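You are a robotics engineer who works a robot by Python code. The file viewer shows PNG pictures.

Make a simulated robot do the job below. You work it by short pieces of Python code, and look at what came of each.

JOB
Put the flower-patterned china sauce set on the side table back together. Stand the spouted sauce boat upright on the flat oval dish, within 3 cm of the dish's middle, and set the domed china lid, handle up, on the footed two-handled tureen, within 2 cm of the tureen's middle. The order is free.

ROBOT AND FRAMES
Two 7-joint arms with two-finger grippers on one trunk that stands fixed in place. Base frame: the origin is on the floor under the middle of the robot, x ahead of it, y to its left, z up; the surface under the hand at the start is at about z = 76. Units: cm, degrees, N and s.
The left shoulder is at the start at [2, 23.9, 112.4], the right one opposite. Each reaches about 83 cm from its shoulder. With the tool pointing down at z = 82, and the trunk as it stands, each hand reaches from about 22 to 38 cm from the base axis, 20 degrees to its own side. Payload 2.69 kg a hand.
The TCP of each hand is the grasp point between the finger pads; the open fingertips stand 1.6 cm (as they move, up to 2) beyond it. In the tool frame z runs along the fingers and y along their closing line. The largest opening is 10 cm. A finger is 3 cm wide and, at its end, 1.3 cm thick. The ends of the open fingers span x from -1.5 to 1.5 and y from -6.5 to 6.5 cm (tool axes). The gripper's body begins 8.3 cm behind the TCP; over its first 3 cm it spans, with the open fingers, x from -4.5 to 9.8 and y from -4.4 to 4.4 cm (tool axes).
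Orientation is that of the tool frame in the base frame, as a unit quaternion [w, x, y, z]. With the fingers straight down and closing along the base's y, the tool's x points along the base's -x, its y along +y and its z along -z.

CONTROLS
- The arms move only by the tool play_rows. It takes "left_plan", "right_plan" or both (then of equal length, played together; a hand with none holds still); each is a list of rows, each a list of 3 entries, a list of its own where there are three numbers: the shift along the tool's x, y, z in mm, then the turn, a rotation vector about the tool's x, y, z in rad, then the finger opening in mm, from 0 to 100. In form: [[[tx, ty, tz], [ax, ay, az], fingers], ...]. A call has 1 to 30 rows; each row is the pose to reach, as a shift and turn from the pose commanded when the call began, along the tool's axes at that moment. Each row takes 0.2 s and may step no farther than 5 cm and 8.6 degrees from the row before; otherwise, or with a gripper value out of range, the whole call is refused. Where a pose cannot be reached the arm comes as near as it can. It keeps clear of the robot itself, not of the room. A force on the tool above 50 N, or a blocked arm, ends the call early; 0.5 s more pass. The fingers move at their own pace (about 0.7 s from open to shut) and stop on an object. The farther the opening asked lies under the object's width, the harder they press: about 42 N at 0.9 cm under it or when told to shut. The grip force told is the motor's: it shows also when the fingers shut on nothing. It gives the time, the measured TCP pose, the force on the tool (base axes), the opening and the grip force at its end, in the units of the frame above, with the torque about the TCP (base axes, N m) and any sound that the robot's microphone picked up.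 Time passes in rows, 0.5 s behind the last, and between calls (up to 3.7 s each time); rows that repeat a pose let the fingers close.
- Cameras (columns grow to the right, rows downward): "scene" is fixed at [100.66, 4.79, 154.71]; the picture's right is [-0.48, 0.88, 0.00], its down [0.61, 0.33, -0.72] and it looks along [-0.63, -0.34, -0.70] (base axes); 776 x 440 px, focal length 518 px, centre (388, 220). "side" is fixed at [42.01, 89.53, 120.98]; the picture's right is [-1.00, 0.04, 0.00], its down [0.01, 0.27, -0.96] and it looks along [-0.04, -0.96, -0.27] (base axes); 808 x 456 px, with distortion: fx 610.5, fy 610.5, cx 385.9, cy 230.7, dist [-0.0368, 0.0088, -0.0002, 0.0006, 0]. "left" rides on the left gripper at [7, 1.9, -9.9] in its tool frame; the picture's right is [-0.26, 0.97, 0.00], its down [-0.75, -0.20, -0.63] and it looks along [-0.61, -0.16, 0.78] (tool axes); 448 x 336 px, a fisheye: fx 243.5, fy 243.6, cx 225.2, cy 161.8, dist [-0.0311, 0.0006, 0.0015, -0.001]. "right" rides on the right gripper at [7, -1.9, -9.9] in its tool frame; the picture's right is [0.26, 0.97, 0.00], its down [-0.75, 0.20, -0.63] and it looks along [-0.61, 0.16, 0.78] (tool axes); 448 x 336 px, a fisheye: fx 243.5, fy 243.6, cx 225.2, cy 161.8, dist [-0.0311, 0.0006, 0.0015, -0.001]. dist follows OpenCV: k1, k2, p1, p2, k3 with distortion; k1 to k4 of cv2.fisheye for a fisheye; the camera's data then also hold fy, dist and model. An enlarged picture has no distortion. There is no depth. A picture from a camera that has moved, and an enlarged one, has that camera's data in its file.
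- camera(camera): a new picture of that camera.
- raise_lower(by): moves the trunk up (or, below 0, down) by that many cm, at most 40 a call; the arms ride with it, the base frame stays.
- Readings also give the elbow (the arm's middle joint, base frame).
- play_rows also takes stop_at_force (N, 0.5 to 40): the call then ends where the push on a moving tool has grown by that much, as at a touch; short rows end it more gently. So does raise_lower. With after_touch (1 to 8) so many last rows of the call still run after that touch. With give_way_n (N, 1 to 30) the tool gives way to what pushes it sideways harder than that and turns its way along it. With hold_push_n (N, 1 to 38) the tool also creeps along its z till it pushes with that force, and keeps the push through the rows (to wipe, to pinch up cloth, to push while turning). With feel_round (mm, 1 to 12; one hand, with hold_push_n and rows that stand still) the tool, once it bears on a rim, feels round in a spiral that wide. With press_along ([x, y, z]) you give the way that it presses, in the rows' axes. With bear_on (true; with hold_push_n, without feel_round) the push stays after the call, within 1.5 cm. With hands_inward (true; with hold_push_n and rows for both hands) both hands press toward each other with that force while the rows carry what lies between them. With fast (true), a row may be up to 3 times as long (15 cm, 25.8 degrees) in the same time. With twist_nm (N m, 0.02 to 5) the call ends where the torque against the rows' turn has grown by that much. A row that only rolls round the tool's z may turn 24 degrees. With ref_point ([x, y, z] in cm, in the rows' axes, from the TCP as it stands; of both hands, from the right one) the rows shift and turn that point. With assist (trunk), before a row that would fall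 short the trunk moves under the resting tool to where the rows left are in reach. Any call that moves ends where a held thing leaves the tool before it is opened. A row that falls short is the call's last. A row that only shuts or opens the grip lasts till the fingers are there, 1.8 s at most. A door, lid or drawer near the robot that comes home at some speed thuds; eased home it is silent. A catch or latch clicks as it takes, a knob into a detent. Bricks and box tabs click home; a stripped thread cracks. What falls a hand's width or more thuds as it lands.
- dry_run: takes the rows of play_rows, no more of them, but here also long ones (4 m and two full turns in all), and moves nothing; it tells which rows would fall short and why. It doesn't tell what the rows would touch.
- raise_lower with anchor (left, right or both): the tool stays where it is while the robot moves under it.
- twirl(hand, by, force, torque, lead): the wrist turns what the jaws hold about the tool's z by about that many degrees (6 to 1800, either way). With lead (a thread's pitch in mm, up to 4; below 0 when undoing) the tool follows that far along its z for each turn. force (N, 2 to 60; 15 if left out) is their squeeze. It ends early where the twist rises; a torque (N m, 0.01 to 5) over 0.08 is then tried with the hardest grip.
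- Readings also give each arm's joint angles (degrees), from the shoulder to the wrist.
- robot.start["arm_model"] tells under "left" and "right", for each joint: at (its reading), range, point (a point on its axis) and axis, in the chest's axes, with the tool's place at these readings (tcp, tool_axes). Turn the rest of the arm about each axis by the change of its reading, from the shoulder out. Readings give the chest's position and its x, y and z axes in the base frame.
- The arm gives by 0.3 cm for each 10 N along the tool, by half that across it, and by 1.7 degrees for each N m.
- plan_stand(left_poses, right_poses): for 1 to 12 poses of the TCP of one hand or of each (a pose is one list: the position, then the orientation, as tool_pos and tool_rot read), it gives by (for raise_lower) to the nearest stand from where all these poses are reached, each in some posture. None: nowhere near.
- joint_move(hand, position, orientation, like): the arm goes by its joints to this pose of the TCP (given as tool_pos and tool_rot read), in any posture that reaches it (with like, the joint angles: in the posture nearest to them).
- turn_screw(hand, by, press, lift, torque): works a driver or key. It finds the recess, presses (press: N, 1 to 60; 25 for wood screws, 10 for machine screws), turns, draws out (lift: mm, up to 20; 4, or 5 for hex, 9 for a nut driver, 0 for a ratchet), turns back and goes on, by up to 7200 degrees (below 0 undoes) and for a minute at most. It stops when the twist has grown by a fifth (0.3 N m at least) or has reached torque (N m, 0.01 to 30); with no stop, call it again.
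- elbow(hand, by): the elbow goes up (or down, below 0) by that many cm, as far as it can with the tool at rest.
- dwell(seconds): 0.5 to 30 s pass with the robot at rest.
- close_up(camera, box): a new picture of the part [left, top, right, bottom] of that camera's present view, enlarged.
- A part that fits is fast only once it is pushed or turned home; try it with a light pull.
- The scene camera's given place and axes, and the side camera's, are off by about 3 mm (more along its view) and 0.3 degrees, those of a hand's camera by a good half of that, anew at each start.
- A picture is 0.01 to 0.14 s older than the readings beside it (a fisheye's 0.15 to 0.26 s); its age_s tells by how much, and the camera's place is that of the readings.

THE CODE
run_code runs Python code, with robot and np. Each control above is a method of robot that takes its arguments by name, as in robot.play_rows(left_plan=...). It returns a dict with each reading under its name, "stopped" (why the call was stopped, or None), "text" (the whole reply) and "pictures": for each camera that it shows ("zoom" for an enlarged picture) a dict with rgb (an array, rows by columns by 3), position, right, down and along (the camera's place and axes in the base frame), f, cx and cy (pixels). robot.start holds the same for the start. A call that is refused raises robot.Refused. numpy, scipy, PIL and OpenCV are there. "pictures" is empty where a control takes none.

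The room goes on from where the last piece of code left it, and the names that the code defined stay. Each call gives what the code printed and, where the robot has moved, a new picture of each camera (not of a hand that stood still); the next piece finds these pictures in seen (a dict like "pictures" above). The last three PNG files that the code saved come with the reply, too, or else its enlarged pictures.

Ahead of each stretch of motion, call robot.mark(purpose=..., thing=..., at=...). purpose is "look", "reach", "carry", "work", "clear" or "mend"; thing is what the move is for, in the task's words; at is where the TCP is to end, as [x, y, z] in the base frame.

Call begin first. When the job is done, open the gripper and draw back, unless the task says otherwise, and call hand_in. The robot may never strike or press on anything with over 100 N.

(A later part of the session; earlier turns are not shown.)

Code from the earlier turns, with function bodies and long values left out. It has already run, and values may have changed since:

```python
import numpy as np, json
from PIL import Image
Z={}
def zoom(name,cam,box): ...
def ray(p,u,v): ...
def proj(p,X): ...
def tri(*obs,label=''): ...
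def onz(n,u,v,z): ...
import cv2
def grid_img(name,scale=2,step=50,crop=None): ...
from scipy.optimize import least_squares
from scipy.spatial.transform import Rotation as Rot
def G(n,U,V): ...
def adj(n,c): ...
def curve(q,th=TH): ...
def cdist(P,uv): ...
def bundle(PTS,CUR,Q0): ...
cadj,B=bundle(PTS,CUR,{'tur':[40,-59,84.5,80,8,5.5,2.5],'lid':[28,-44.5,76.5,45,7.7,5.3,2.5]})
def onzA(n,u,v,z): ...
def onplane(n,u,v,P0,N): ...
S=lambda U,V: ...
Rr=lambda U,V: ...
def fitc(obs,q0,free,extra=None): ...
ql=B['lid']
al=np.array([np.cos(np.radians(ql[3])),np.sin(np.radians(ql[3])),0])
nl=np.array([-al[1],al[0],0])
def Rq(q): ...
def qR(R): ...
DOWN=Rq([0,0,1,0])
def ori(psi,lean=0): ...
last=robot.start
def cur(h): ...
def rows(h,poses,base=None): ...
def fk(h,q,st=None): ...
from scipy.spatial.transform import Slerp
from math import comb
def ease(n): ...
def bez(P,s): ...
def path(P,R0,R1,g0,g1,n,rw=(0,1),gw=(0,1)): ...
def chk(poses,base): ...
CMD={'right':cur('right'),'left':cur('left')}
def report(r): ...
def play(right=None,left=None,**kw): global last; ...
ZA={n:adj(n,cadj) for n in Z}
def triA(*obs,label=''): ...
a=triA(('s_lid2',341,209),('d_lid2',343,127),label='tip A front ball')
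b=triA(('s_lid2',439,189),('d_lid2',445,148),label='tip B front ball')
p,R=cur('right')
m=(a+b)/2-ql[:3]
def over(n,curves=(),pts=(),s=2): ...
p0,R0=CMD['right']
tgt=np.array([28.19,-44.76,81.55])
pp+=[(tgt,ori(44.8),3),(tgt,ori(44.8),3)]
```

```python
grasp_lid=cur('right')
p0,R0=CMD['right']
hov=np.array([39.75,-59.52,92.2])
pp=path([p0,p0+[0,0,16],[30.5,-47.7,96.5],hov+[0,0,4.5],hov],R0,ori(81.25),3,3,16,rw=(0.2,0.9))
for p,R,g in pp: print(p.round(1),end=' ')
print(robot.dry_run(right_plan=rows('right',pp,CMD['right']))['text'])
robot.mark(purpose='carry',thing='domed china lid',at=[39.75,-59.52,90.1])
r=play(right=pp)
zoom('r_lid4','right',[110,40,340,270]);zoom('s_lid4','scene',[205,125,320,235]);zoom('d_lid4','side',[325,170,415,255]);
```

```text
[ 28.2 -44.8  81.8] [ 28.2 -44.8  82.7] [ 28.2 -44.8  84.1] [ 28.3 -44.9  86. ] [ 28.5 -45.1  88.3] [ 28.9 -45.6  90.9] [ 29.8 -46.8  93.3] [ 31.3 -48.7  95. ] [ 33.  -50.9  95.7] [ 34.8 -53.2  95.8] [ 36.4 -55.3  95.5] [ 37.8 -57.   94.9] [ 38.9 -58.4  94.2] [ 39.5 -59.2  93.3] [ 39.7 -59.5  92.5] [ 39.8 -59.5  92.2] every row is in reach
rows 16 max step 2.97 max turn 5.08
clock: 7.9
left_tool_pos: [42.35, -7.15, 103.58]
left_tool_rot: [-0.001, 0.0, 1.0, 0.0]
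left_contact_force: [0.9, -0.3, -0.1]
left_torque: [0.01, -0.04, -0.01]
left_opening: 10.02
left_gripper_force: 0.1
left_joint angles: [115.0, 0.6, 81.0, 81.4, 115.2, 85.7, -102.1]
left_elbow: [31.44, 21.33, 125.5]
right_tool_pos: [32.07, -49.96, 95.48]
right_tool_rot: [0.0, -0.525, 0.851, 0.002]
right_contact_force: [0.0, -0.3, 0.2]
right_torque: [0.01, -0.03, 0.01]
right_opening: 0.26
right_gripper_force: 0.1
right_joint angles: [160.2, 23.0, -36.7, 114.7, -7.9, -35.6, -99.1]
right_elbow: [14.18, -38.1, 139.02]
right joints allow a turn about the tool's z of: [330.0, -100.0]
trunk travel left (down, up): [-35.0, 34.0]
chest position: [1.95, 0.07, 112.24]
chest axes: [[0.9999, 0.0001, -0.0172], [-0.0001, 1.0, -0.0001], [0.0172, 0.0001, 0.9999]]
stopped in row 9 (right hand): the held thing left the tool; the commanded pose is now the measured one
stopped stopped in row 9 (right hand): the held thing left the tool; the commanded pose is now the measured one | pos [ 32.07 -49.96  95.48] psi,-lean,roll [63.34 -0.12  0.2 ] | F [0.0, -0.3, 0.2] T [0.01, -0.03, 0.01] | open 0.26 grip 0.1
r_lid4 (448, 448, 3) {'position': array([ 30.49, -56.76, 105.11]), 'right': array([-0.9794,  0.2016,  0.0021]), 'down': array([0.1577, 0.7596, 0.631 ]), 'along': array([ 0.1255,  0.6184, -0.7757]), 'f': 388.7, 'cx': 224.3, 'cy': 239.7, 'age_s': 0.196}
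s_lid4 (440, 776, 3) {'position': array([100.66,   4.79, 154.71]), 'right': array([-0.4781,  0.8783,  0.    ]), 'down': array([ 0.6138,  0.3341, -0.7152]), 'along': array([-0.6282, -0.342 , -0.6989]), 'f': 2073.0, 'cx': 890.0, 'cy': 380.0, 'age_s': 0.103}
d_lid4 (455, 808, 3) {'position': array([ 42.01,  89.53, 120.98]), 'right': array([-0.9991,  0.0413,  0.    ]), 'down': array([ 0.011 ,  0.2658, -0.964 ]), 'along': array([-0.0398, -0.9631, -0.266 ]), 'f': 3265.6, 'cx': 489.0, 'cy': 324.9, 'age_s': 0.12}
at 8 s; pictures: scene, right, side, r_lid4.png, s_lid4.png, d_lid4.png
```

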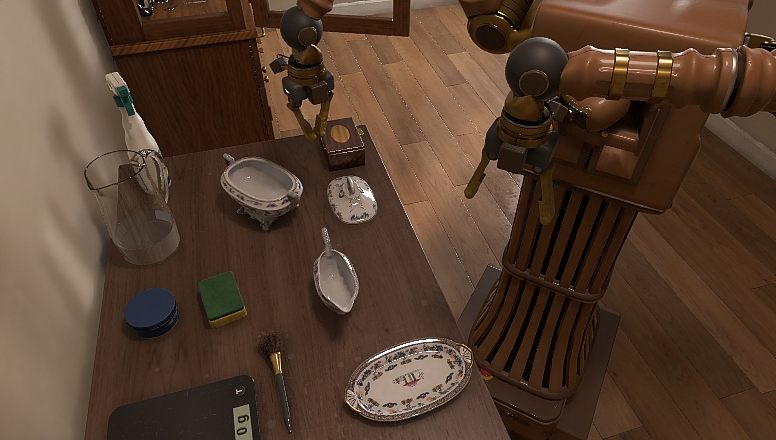

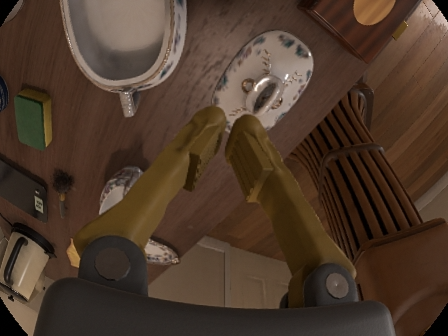

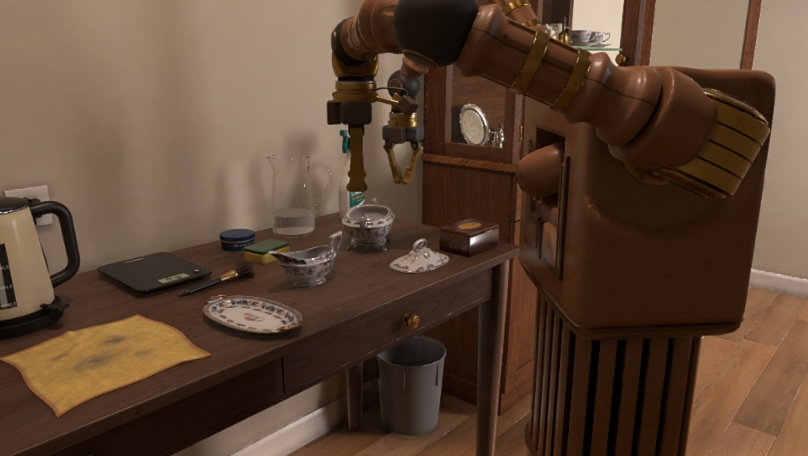

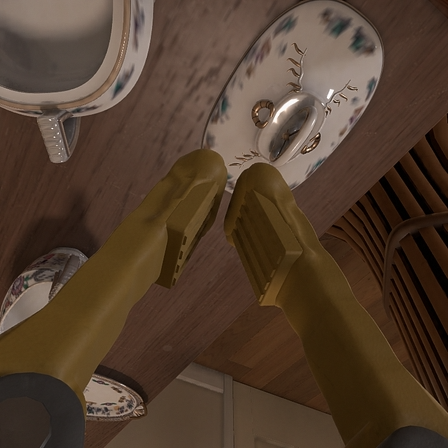

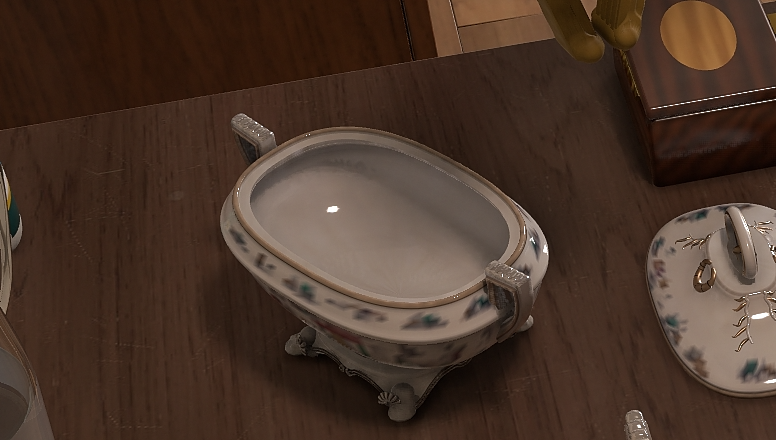

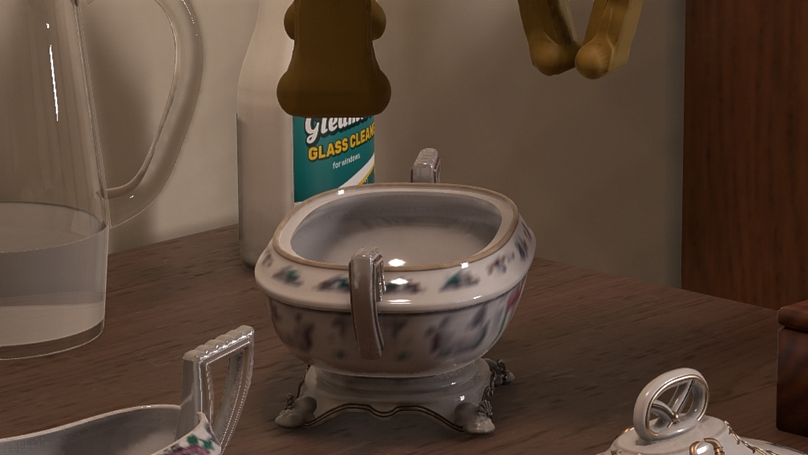

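```python
zoom('s_lid5','scene',[305,155,395,235]);zoom('d_lid5','side',[375,225,465,285]);zoom('r_lid5','right',[205,20,325,140]);
Image.fromarray(grid_img('s_lid5',3,50,(230,90,560,400))).save('g1.png')
Image.fromarray(grid_img('d_lid5',2.5,50,(150,80,650,380))).save('g2.png')
Image.fromarray(grid_img('r_lid5',2.5,50)).save('g3.png')
```

```text
s_lid5 (440, 776, 3) {'position': array([100.66,   4.79, 154.71]), 'right': array([-0.4781,  0.8783,  0.    ]), 'down': array([ 0.6138,  0.3341, -0.7152]), 'along': array([-0.6282, -0.342 , -0.6989]), 'f': 2850.3, 'cx': 597.0, 'cy': 357.5, 'age_s': 0.103}
d_lid5 (455, 808, 3) {'position': array([ 42.01,  89.53, 120.98]), 'right': array([-0.9991,  0.0413,  0.    ]), 'down': array([ 0.011 ,  0.2658, -0.964 ]), 'along': array([-0.0398, -0.9631, -0.266 ]), 'f': 4633.7, 'cx': 144.9, 'cy': 43.0, 'age_s': 0.12}
r_lid5 (448, 448, 3) {'position': array([ 30.49, -56.76, 105.11]), 'right': array([-0.9794,  0.2016,  0.0021]), 'down': array([0.1577, 0.7596, 0.631 ]), 'along': array([ 0.1255,  0.6184, -0.7757]), 'f': 708.4, 'cx': 77.3, 'cy': 511.3, 'age_s': 0.196}
at 8 s; pictures: g1.png, g2.png, g3.png
```

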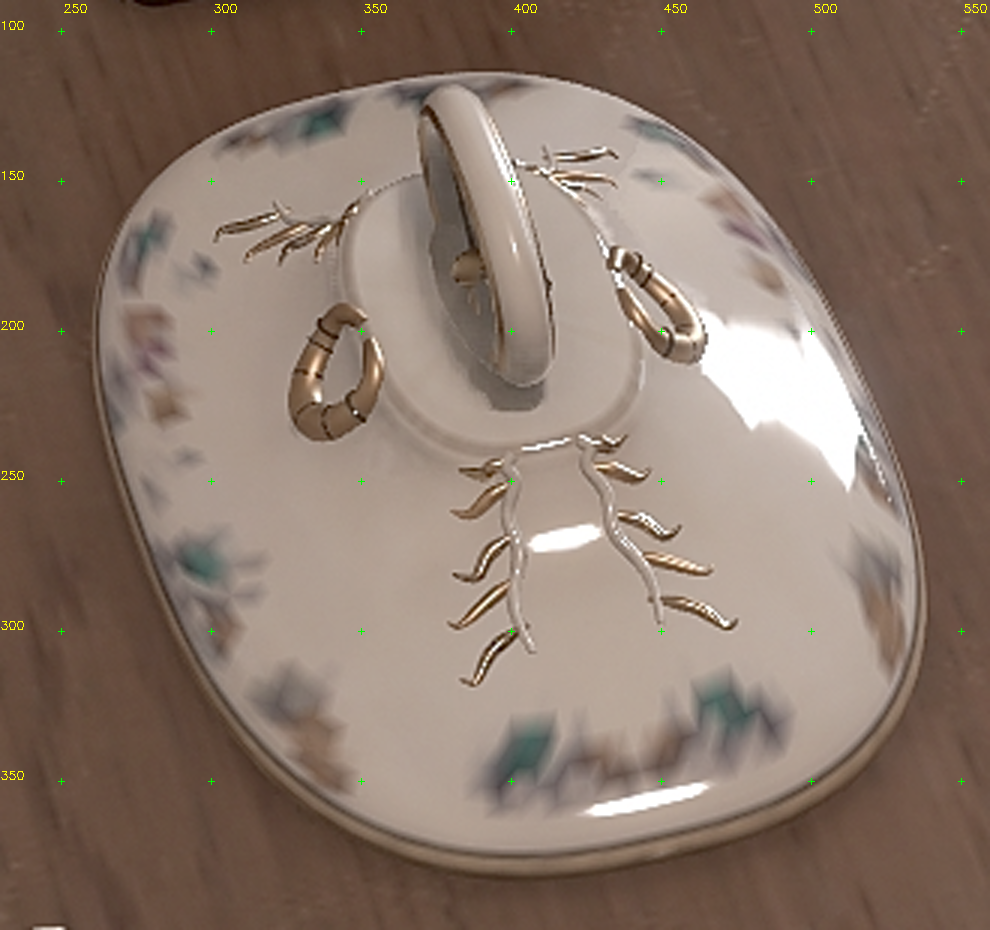

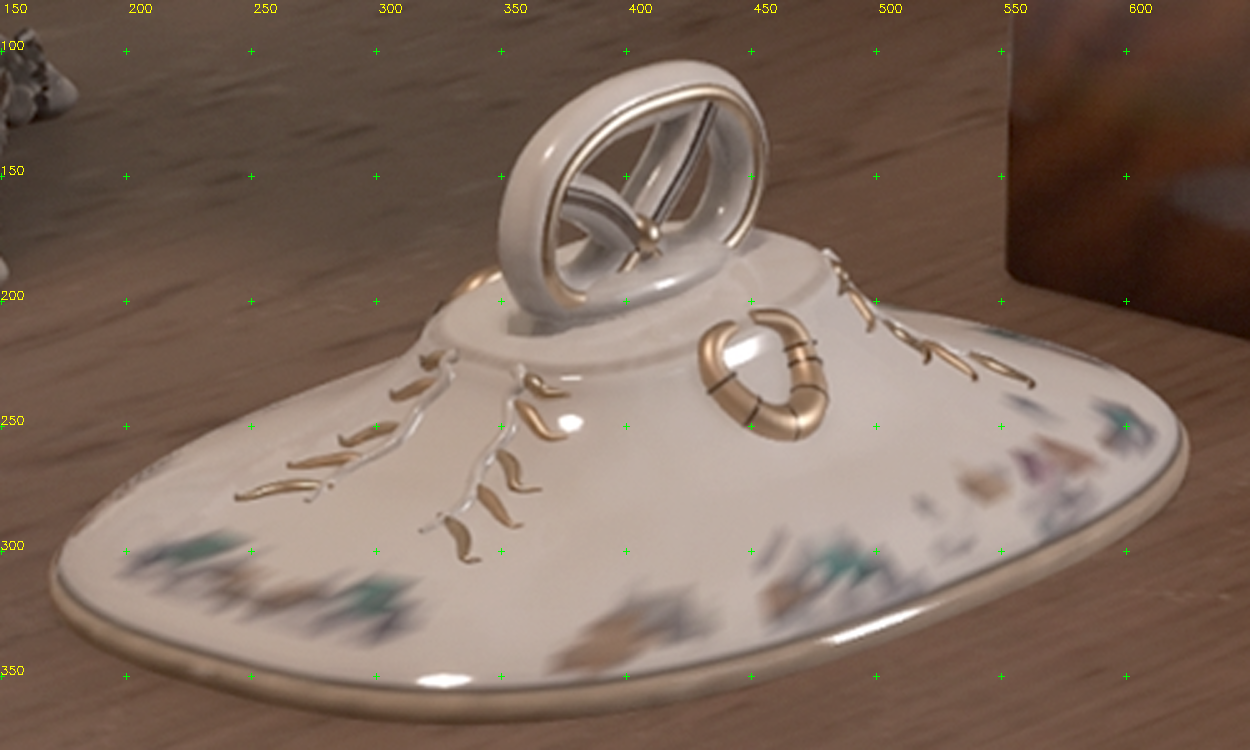

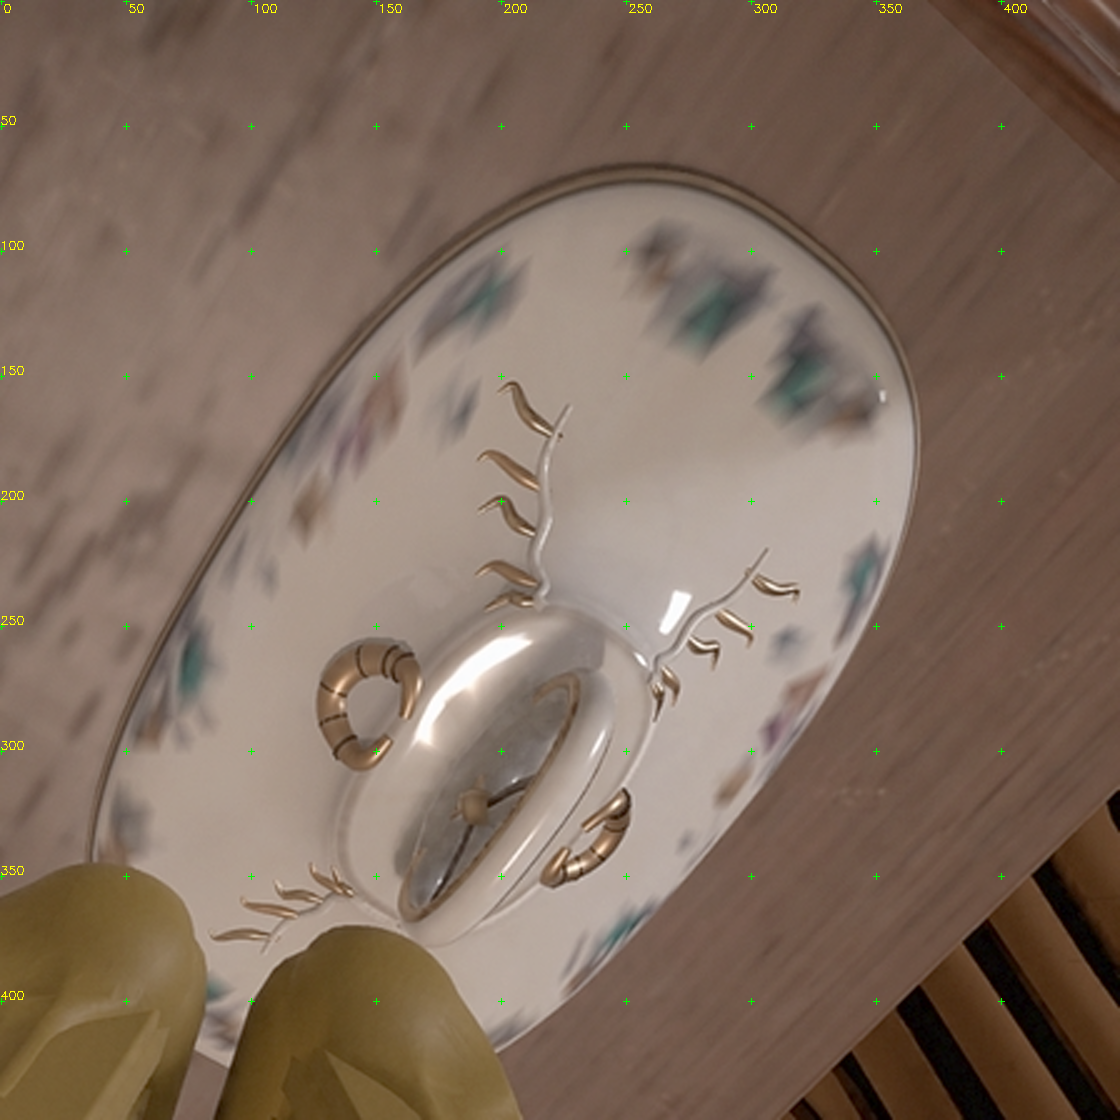

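```python
ZA={n:adj(n,cadj) for n in Z}
Rl0=Rot.from_euler('z',ql[3],degrees=True)
LEAF=[Rl0.inv().apply(B['leaf%d'%i]-ql[:3]) for i in range(9)]
def fitlid(obs,x0,free):
    def f(x):
        q=np.array(x0,float);q[free]=x;R=Rot.from_euler('ZYX',q[3:],degrees=True);r=[]
        for i,n,u,v in obs:
            X=R.apply(LEAF[i])+q[:3];p=ZA[n];r+=list((proj(p,X)-[u,v])*((X-p['position'])@p['along'])/p['f'])
        return np.array(r)
    s=least_squares(f,np.array(x0,float)[free]);q=np.array(x0,float);q[free]=s.x;print(q.round(2),'rms',np.sqrt((s.fun**2).mean()).round(3));return q
sv=[(461,682),(736,622),(712,568),(680,527),(450,625),(531,651),(659,623),(616,156),(616,185)]
dv=[(236,497),(478,560),(521,526),(540,489),(288,465),(307,500),(420,531),(1032,386),(975,379)]
obs=[(i,'s_lid5',*G('s_lid',*p)[1:]) for i,p in enumerate(sv)]+[(i,'d_lid5',*G('d_lid',*p)[1:]) for i,p in enumerate(dv)]
obr=[(i,'r_lid5',u/2.5,v/2.5) for i,u,v in [(0,211,934),(4,242,899),(5,262,952),(7,796,598),(8,749,644)]]
fitlid(obs,[*ql[:4],0,0],[0,1,3]);fitlid(obr,[*ql[:4],0,0],[0,1,3]);q2=fitlid(obs+obr,[*ql[:4],0,0],[0,1,3])
p0,R0=CMD['right']=cur('right')
tgt=np.array([q2[0],q2[1],81.2])
pp=path([p0,tgt+[0,0,11],tgt+[0,0,7],tgt],R0,ori(q2[3]),3,28,10,rw=(0,0.65),gw=(0,0.2))
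robot.mark(purpose='mend',thing='domed china lid',at=[float(a) for a in tgt])
r=play(right=pp)
zoom('s_lid3','scene',[305,145,395,235]);zoom('d_lid3','side',[375,215,465,285]);
```

```text
[ 28.34 -44.4   76.35  46.12   0.     0.  ] rms 0.012
[ 28.31 -44.57  76.35  46.93   0.     0.  ] rms 0.016
[ 28.32 -44.47  76.35  46.41   0.     0.  ] rms 0.047
rows 10 max step 2.62 max turn 4.03
clock: 10.4
left_tool_pos: [42.42, -7.12, 103.38]
left_tool_rot: [-0.001, 0.0, 1.0, 0.0]
left_contact_force: [0.2, 0.9, -0.2]
left_torque: [-0.02, -0.02, 0.0]
left_opening: 10.02
left_gripper_force: 0.1
left_joint angles: [115.0, 0.8, 81.0, 81.6, 115.2, 85.7, -102.0]
left_elbow: [31.35, 21.14, 125.44]
right_tool_pos: [28.16, -44.09, 81.24]
right_tool_rot: [0.0, -0.394, 0.919, 0.0]
right_contact_force: [0.0, -0.3, -0.4]
right_torque: [-0.02, 0.01, -0.01]
right_opening: 2.79
right_gripper_force: 0.0
right_joint angles: [139.6, 29.2, -28.7, 126.4, -1.3, -4.4, -85.2]
right_elbow: [21.65, -40.93, 131.78]
right joints allow a turn about the tool's z of: [330.0, -160.0]
trunk travel left (down, up): [-35.0, 34.0]
chest position: [1.96, 0.05, 112.24]
chest axes: [[0.9999, 0.0001, -0.0173], [-0.0001, 1.0, 0.0001], [0.0173, -0.0001, 0.9999]]
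stopped None | pos [ 28.16 -44.09  81.24] psi,-lean,roll [46.41  0.    0.  ] | F [0.0, -0.3, -0.4] T [-0.02, 0.01, -0.01] | open 2.79 grip 0.0
s_lid3 (440, 776, 3) {'position': array([100.66,   4.79, 154.71]), 'right': array([-0.4781,  0.8783,  0.    ]), 'down': array([ 0.6138,  0.3341, -0.7152]), 'along': array([-0.6282, -0.342 , -0.6989]), 'f': 2533.6, 'cx': 573.8, 'cy': 366.7, 'age_s': 0.114}
d_lid3 (455, 808, 3) {'position': array([ 42.01,  89.53, 120.98]), 'right': array([-0.9991,  0.0413,  0.    ]), 'down': array([ 0.011 ,  0.2658, -0.964 ]), 'along': array([-0.0398, -0.9631, -0.266 ]), 'f': 3972.5, 'cx': 181.9, 'cy': 101.9, 'age_s': 0.131}
at 10 s; pictures: scene, right, side, s_lid3.png, d_lid3.png
```

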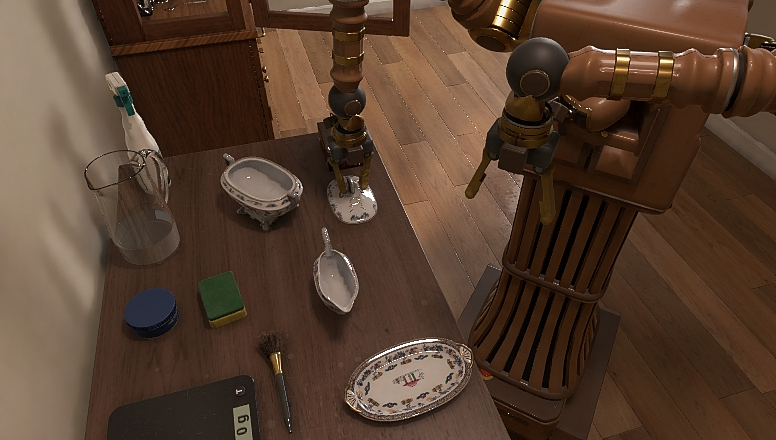

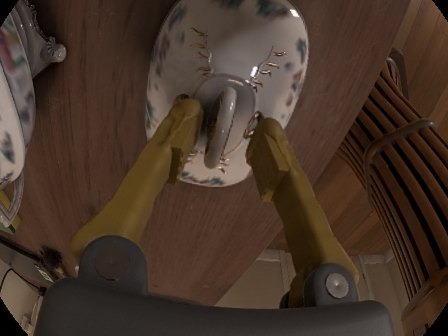

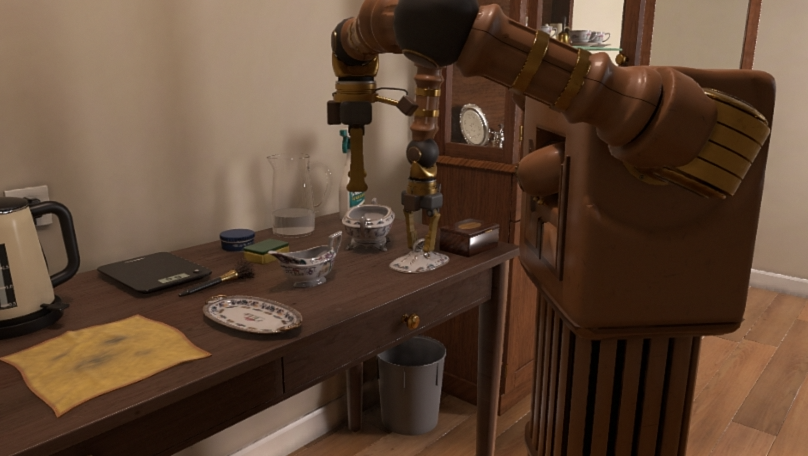

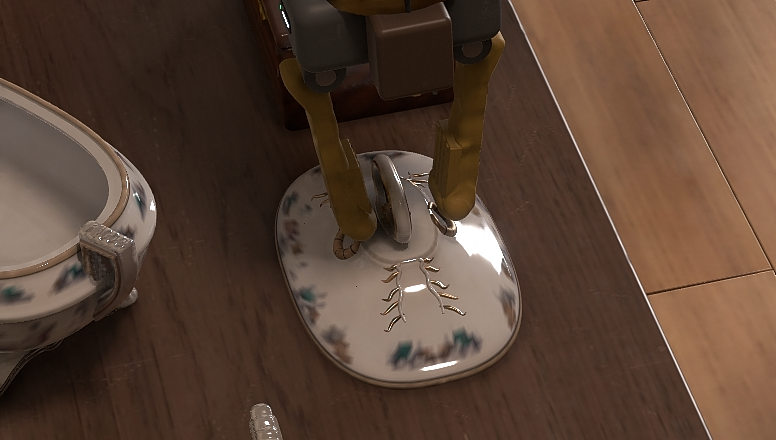

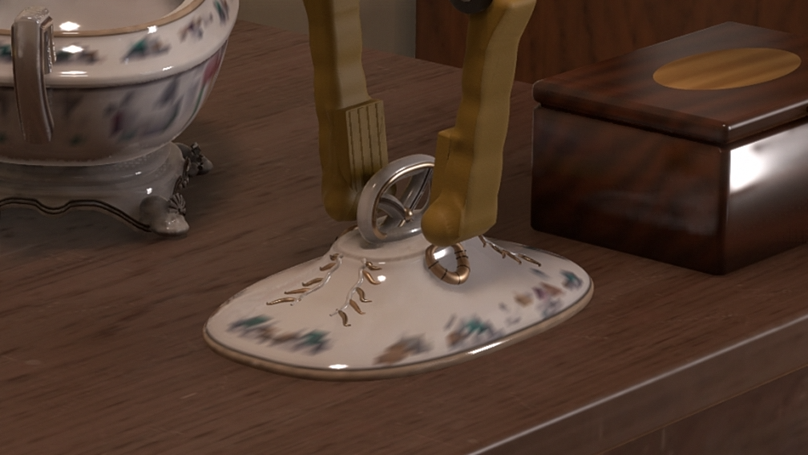

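```python
p0,R0=CMD['right']=cur('right')
tgt=p0+[0.17,-0.32,0]
r=play(right=[(tgt,R0,20),(tgt,R0,0),(tgt,R0,0)])
zoom('r_lid3','right',[140,0,320,200]);zoom('s_lid3','scene',[305,145,395,235]);zoom('d_lid3','side',[375,215,465,285]);
```

```text
rows 3 max step 0.36 max turn 0.0
clock: 11.3
left_tool_pos: [42.41, -7.11, 103.38]
left_tool_rot: [-0.001, 0.0, 1.0, 0.0]
left_contact_force: [0.5, 0.8, -0.1]
left_mean force: [-0.62, 0.06, 0.01]
left_torque: [0.03, 0.01, -0.01]
left_opening: 10.02
left_gripper_force: 0.1
left_joint angles: [115.0, 0.8, 81.0, 81.6, 115.2, 85.7, -102.0]
left_elbow: [31.35, 21.14, 125.44]
right_tool_pos: [28.36, -44.4, 81.29]
right_tool_rot: [0.001, -0.394, 0.919, 0.0]
right_contact_force: [-0.3, 1.2, 2.7]
right_mean force: [-0.53, 1.28, 0.99]
right_torque: [-0.06, -0.08, 0.01]
right_opening: 0.67
right_gripper_force: 41.2
right_joint angles: [139.7, 29.5, -28.9, 125.8, -1.4, -4.9, -85.3]
right_elbow: [21.66, -41.11, 131.7]
right joints allow a turn about the tool's z of: [320.0, -150.0]
trunk travel left (down, up): [-35.0, 34.0]
chest position: [1.95, 0.07, 112.24]
chest axes: [[0.9999, 0.0001, -0.0172], [-0.0001, 1.0, -0.0001], [0.0172, 0.0001, 0.9999]]
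stopped None | pos [ 28.36 -44.4   81.29] psi,-lean,roll [46.41 -0.11 -0.05] | F [-0.3, 1.2, 2.7] T [-0.06, -0.08, 0.01] | open 0.67 grip 41.2
r_lid3 (448, 448, 3) {'position': array([ 24.78, -50.79,  90.9 ]), 'right': array([-0.8781,  0.4785, -0.0016]), 'down': array([0.3702, 0.6815, 0.6313]), 'along': array([ 0.3032,  0.5537, -0.7756]), 'f': 435.4, 'cx': 211.2, 'cy': 374.6, 'age_s': 0.188}
s_lid3 (440, 776, 3) {'position': array([100.66,   4.79, 154.71]), 'right': array([-0.4781,  0.8783,  0.    ]), 'down': array([ 0.6138,  0.3341, -0.7152]), 'along': array([-0.6282, -0.342 , -0.6989]), 'f': 2533.6, 'cx': 573.8, 'cy': 366.7, 'age_s': 0.128}
d_lid3 (455, 808, 3) {'position': array([ 42.01,  89.53, 120.98]), 'right': array([-0.9991,  0.0413,  0.    ]), 'down': array([ 0.011 ,  0.2658, -0.964 ]), 'along': array([-0.0398, -0.9631, -0.266 ]), 'f': 3972.5, 'cx': 181.9, 'cy': 101.9, 'age_s': 0.112}
at 11 s; pictures: scene, right, side, r_lid3.png, s_lid3.png, d_lid3.png
```

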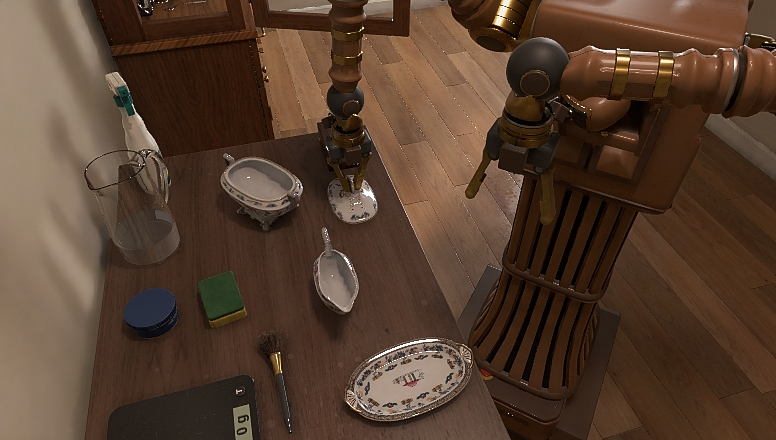

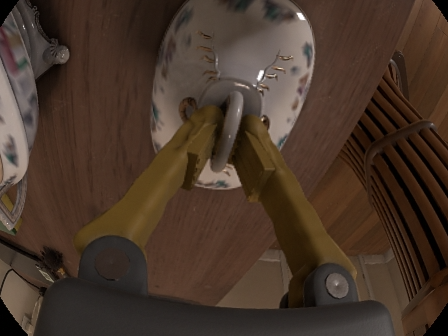

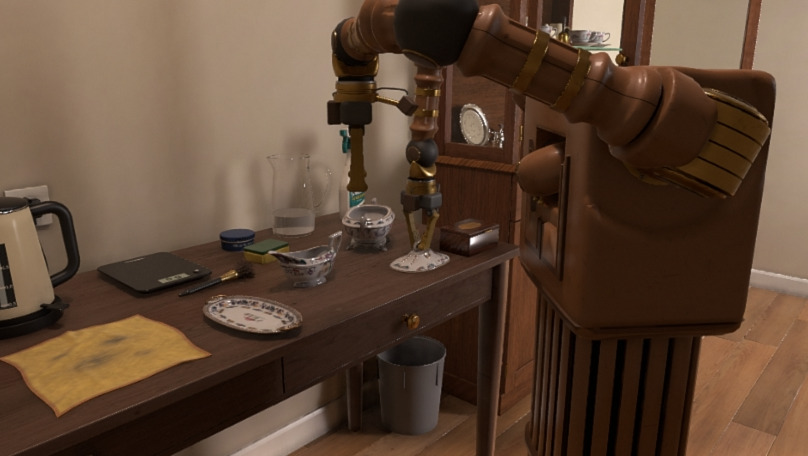

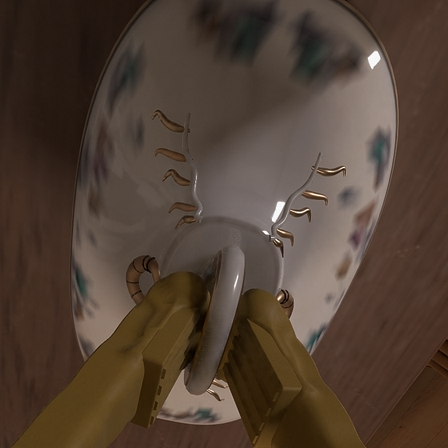

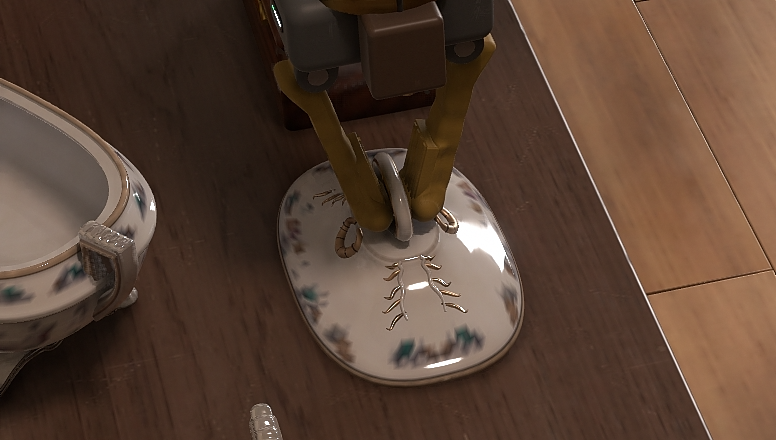

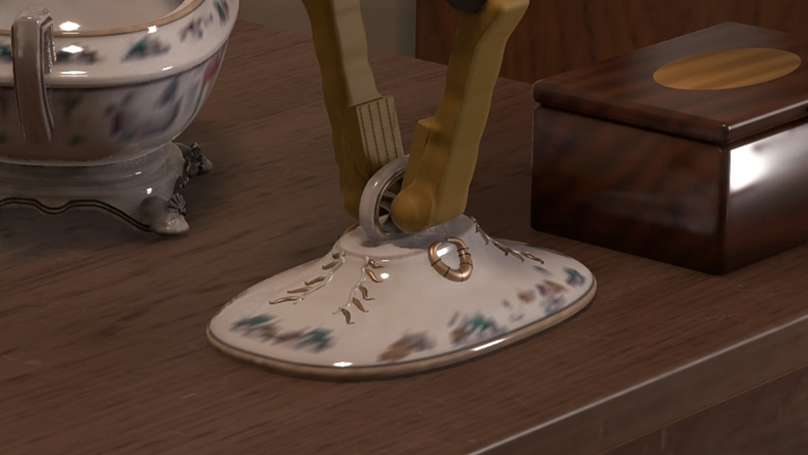

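```python
grasp_lid=cur('right')
p0,R0=CMD['right']
robot.mark(purpose='carry',thing='domed china lid',at=[39.78,-59.37,89.8])
r=play(right=path([p0,p0+[0,0,2.0]],R0,R0,0,0,5))
zoom('r_lid6','right',[140,0,320,200]);zoom('s_lid6','scene',[305,145,395,235]);zoom('d_lid6','side',[375,215,465,285]);
```

```text
rows 5 max step 0.62 max turn 0.0
clock: 12.9
left_tool_pos: [42.41, -7.13, 103.38]
left_tool_rot: [-0.001, 0.0, 1.0, 0.0]
left_contact_force: [-0.6, -0.1, -0.4]
left_torque: [0.0, 0.03, 0.0]
left_opening: 10.02
left_gripper_force: 0.0
left_joint angles: [115.0, 0.8, 81.0, 81.6, 115.2, 85.7, -102.0]
left_elbow: [31.35, 21.14, 125.44]
right_tool_pos: [28.59, -44.52, 83.17]
right_tool_rot: [0.001, -0.394, 0.919, 0.001]
right_contact_force: [-0.9, 0.4, -1.7]
right_torque: [-0.02, -0.01, 0.02]
right_opening: 0.62
right_gripper_force: 41.7
right_joint angles: [143.3, 27.7, -30.4, 126.6, -1.6, -7.9, -85.0]
right_elbow: [20.84, -40.24, 133.3]
right joints allow a turn about the tool's z of: [320.0, -150.0]
trunk travel left (down, up): [-35.0, 34.0]
chest position: [1.96, 0.05, 112.24]
chest axes: [[0.9999, 0.0, -0.0173], [0.0, 1.0, 0.0001], [0.0173, -0.0001, 0.9999]]
stopped None | pos [ 28.59 -44.52  83.17] psi,-lean,roll [46.41 -0.15  0.06] | F [-0.9, 0.4, -1.7] T [-0.02, -0.01, 0.02] | open 0.62 grip 41.7
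r_lid6 (448, 448, 3) {'position': array([ 25.14, -50.81,  92.8 ]), 'right': array([-8.766e-01,  4.812e-01, -7.000e-04]), 'down': array([0.3721, 0.6788, 0.6329]), 'along': array([ 0.305 ,  0.5546, -0.7741]), 'f': 435.4, 'cx': 211.2, 'cy': 374.6, 'age_s': 0.195}
s_lid6 (440, 776, 3) {'position': array([100.66,   4.79, 154.71]), 'right': array([-0.4781,  0.8783,  0.    ]), 'down': array([ 0.6138,  0.3341, -0.7152]), 'along': array([-0.6282, -0.342 , -0.6989]), 'f': 2533.6, 'cx': 573.8, 'cy': 366.7, 'age_s': 0.102}
d_lid6 (455, 808, 3) {'position': array([ 42.01,  89.53, 120.98]), 'right': array([-0.9991,  0.0413,  0.    ]), 'down': array([ 0.011 ,  0.2658, -0.964 ]), 'along': array([-0.0398, -0.9631, -0.266 ]), 'f': 3972.5, 'cx': 181.9, 'cy': 101.9, 'age_s': 0.119}
at 13 s; pictures: scene, right, side, r_lid6.png, s_lid6.png, d_lid6.png
```

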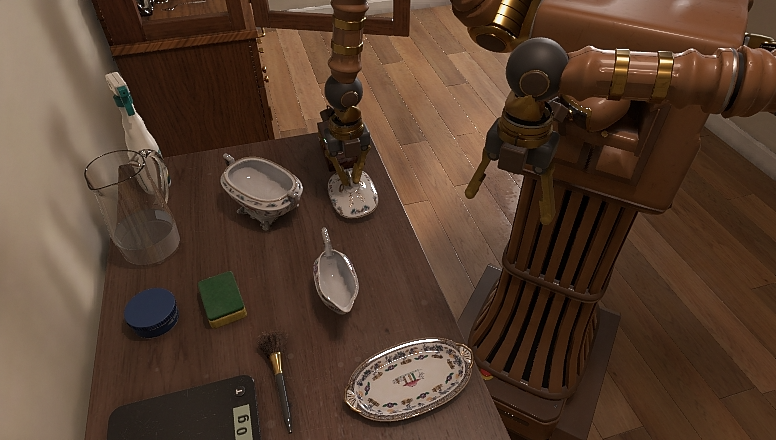

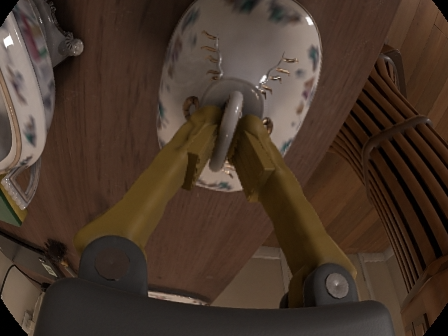

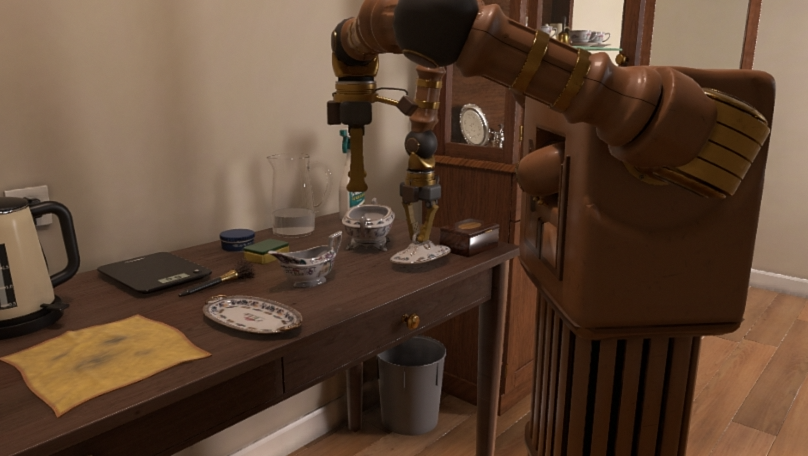

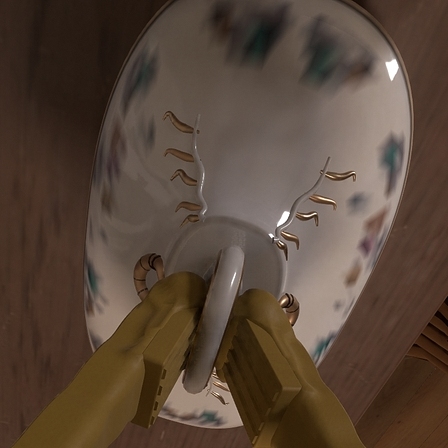

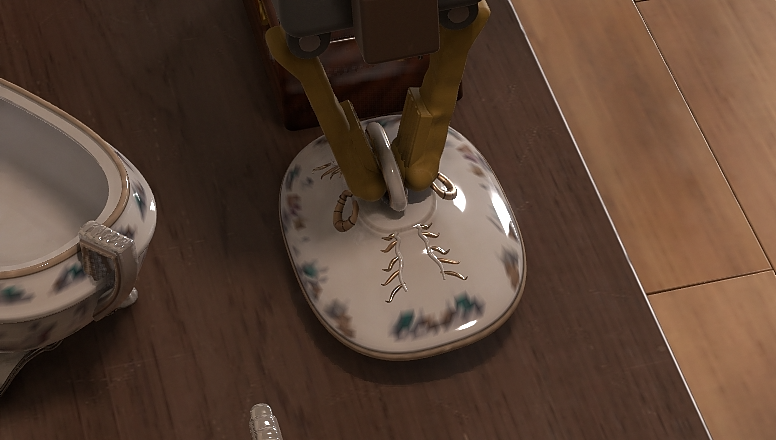

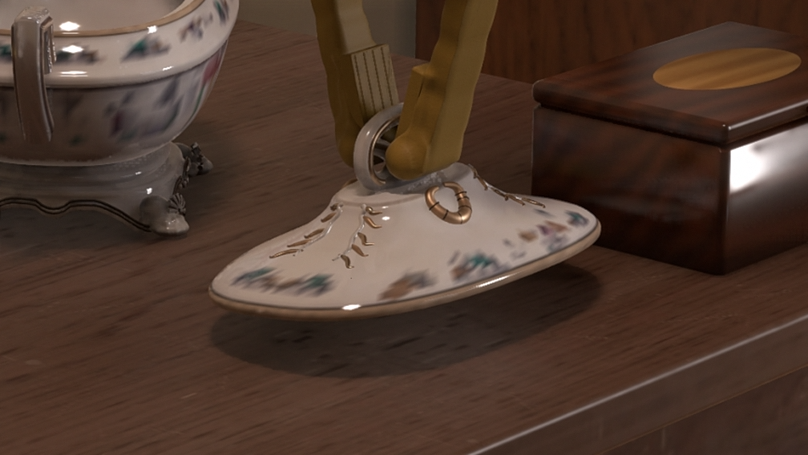

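```python
zoom('r_lid7','right',[140,0,320,200]);zoom('s_lid7','scene',[305,145,395,235]);zoom('d_lid7','side',[375,215,465,285]);
def flow(a,b,pts):
    A=cv2.cvtColor(Z[a]['rgb'],cv2.COLOR_RGB2GRAY);Bq=cv2.cvtColor(Z[b]['rgb'],cv2.COLOR_RGB2GRAY)
    p=np.array(pts,np.float32);q,st,e=cv2.calcOpticalFlowPyrLK(A,Bq,p,None,winSize=(25,25),maxLevel=2);print((q-p).round(2).tolist());return q
flow('r_lid6','r_lid7',[(175,120),(345,176),(150,270),(180,178),(320,200)])
Image.fromarray(grid_img('s_lid7',3,50,(230,90,560,400))).save('g1.png')
Image.fromarray(grid_img('d_lid7',2.5,50,(150,80,650,380))).save('g2.png')
Image.fromarray(grid_img('r_lid7',2.5,50)).save('g3.png')
```

```text
r_lid7 (448, 448, 3) {'position': array([ 25.14, -50.81,  92.8 ]), 'right': array([-8.766e-01,  4.812e-01, -7.000e-04]), 'down': array([0.3721, 0.6788, 0.6329]), 'along': array([ 0.305 ,  0.5546, -0.7741]), 'f': 435.4, 'cx': 211.2, 'cy': 374.6, 'age_s': 0.195}
s_lid7 (440, 776, 3) {'position': array([100.66,   4.79, 154.71]), 'right': array([-0.4781,  0.8783,  0.    ]), 'down': array([ 0.6138,  0.3341, -0.7152]), 'along': array([-0.6282, -0.342 , -0.6989]), 'f': 2533.6, 'cx': 573.8, 'cy': 366.7, 'age_s': 0.102}
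d_lid7 (455, 808, 3) {'position': array([ 42.01,  89.53, 120.98]), 'right': array([-0.9991,  0.0413,  0.    ]), 'down': array([ 0.011 ,  0.2658, -0.964 ]), 'along': array([-0.0398, -0.9631, -0.266 ]), 'f': 3972.5, 'cx': 181.9, 'cy': 101.9, 'age_s': 0.119}
[[0.05000000074505806, 0.029999999329447746], [-0.07000000029802322, 0.009999999776482582], [-0.0, -0.029999999329447746], [0.029999999329447746, 0.009999999776482582], [-0.05999999865889549, -0.019999999552965164]]
at 13 s; pictures: g1.png, g2.png, g3.png
```

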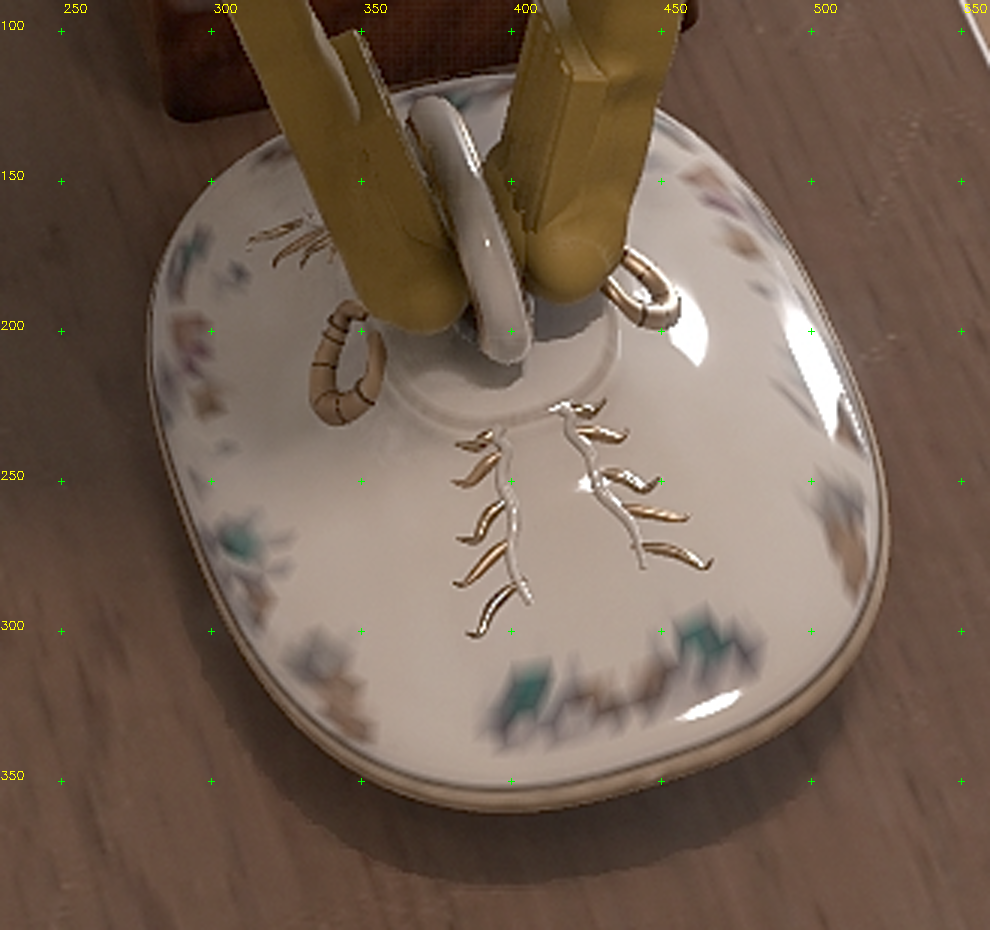

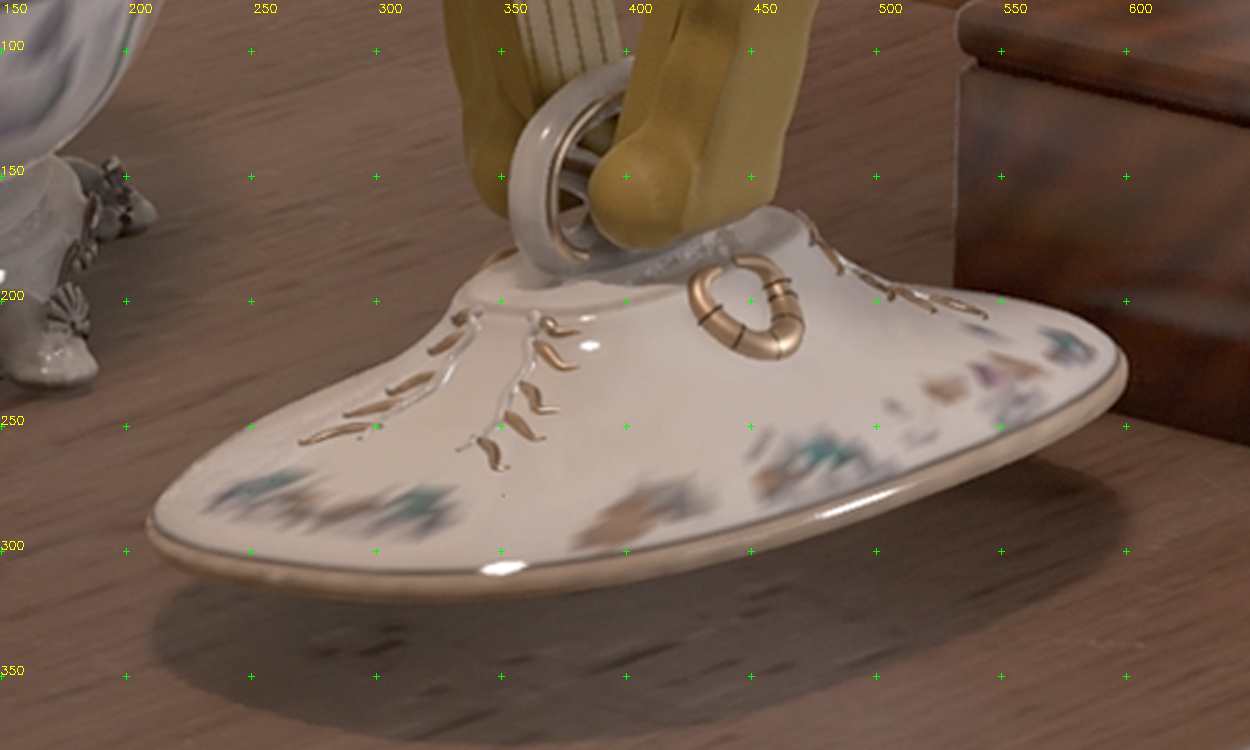

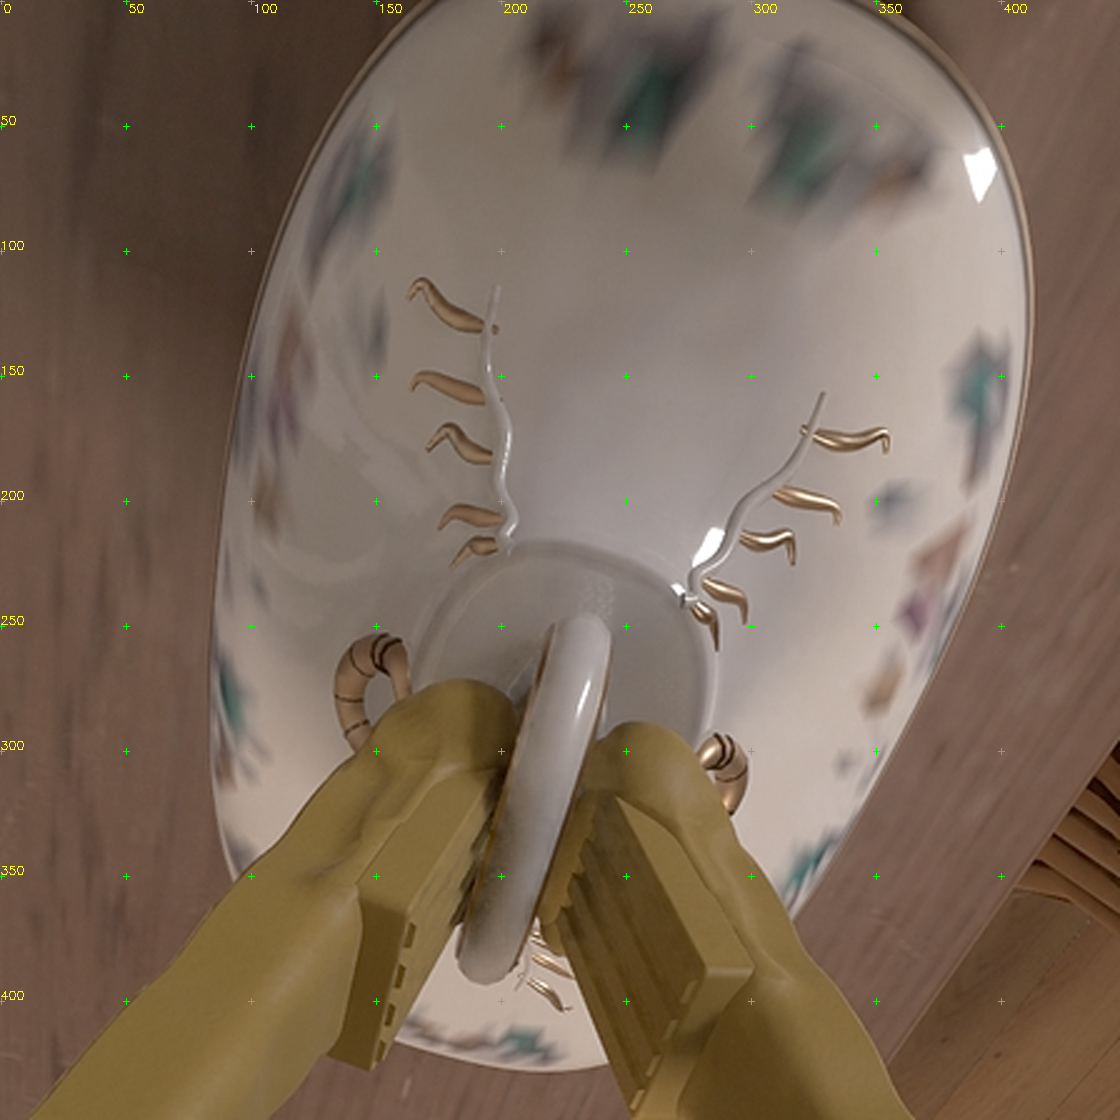

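```python
ZA={n:adj(n,cadj) for n in Z}
CL=curve([0,0,0,0,*ql[4:]])
def fitlid2(obs,cobs,x0,free=[0,1,2,3,4,5]):
    def f(x):
        q=np.array(x0,float);q[free]=x;R=Rot.from_euler('ZYX',q[3:],degrees=True);r=[]
        for i,n,u,v in obs:
            X=R.apply(LEAF[i])+q[:3];p=ZA[n];r+=list((proj(p,X)-[u,v])*((X-p['position'])@p['along'])/p['f'])
        C=R.apply(CL)+q[:3]
        for n,u,v in cobs:
            p=ZA[n];r.append(cdist(proj(p,C),np.array([u,v]))*((q[:3]-p['position'])@p['along'])/p['f'])
        return np.array(r)
    s=least_squares(f,np.array(x0,float)[free]);q=np.array(x0,float);q[free]=s.x;print(q.round(2),'rms',np.sqrt((s.fun**2).mean()).round(3));return q
sv=[(467,633),(712,563),(688,516),(659,480),(454,584),(530,602),(642,568)]
dv=[(300,442),(508,466),(544,438),(560,409),(345,415),(360,438),(457,450),(986,318),(934,311)]
gs=lambda n,p:(n,*G('s_lid',*p)[1:]);gd=lambda n,p:(n,*G('d_lid',*p)[1:])
obs=[(i,*gs('s_lid7',p)) for i,p in enumerate(sv)]+[(i,*gd('d_lid7',p)) for i,p in enumerate(dv)]
cobs=[gs('s_lid7',p) for p in [(152,340),(165,440),(205,560),(260,660),(340,740),(420,778),(520,786),(620,772),(720,742),(810,686),(868,600),(878,500),(860,410),(800,260),(740,165),(680,118)]]+[gd('d_lid7',p) for p in [(154,520),(200,550),(300,568),(420,574),(560,564),(700,538),(820,503),(950,458),(1060,410),(1116,362)]]
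obr=[(i,'r_lid7',u/2.5,v/2.5) for i,u,v in [(7,886,451),(8,839,522),(1,570,1009),(6,519,988)]]
cobr=[('r_lid7',u/2.5,v/2.5) for u,v in [(400,40),(330,130),(272,260),(233,420),(215,600),(215,780),(920,40),(1000,160),(1028,300),(1008,490),(940,670),(850,830),(540,1070)]]
x0=[28.4,-44.3,78.2,46.4,0,7]
fitlid2(obs,cobs,x0);fitlid2(obr,cobr,x0);q3=fitlid2(obs+obr,cobs+cobr,x0)
p,R=cur('right');Rlid=Rot.from_euler('ZYX',q3[3:],degrees=True)
t_in=R.inv().apply(q3[:3]-p);R_in=R.inv()*Rlid;print('lid in tool',t_in.round(2))
qt=B['tur']
Rt=Rot.from_euler('z',qt[3],degrees=True)*R_in.inv();pt=np.array([qt[0],qt[1],84.85])-Rt.apply(t_in)
print(pt.round(2),(Rt*DOWN.inv()).as_euler('ZYX',degrees=True).round(2))
```

```text
[ 28.16 -44.17  78.35  45.61   0.26   5.87] rms 0.028
[ 28.33 -44.33  78.29  46.36   0.48   7.34] rms 0.033
[ 28.25 -44.25  78.35  46.59   0.19   5.14] rms 0.072
lid in tool [0.05 0.43 4.82]
[ 39.78 -59.35  89.69] [81.04 -0.36 -5.07]
at 13 s; pictures: none, as the robot has not moved
```

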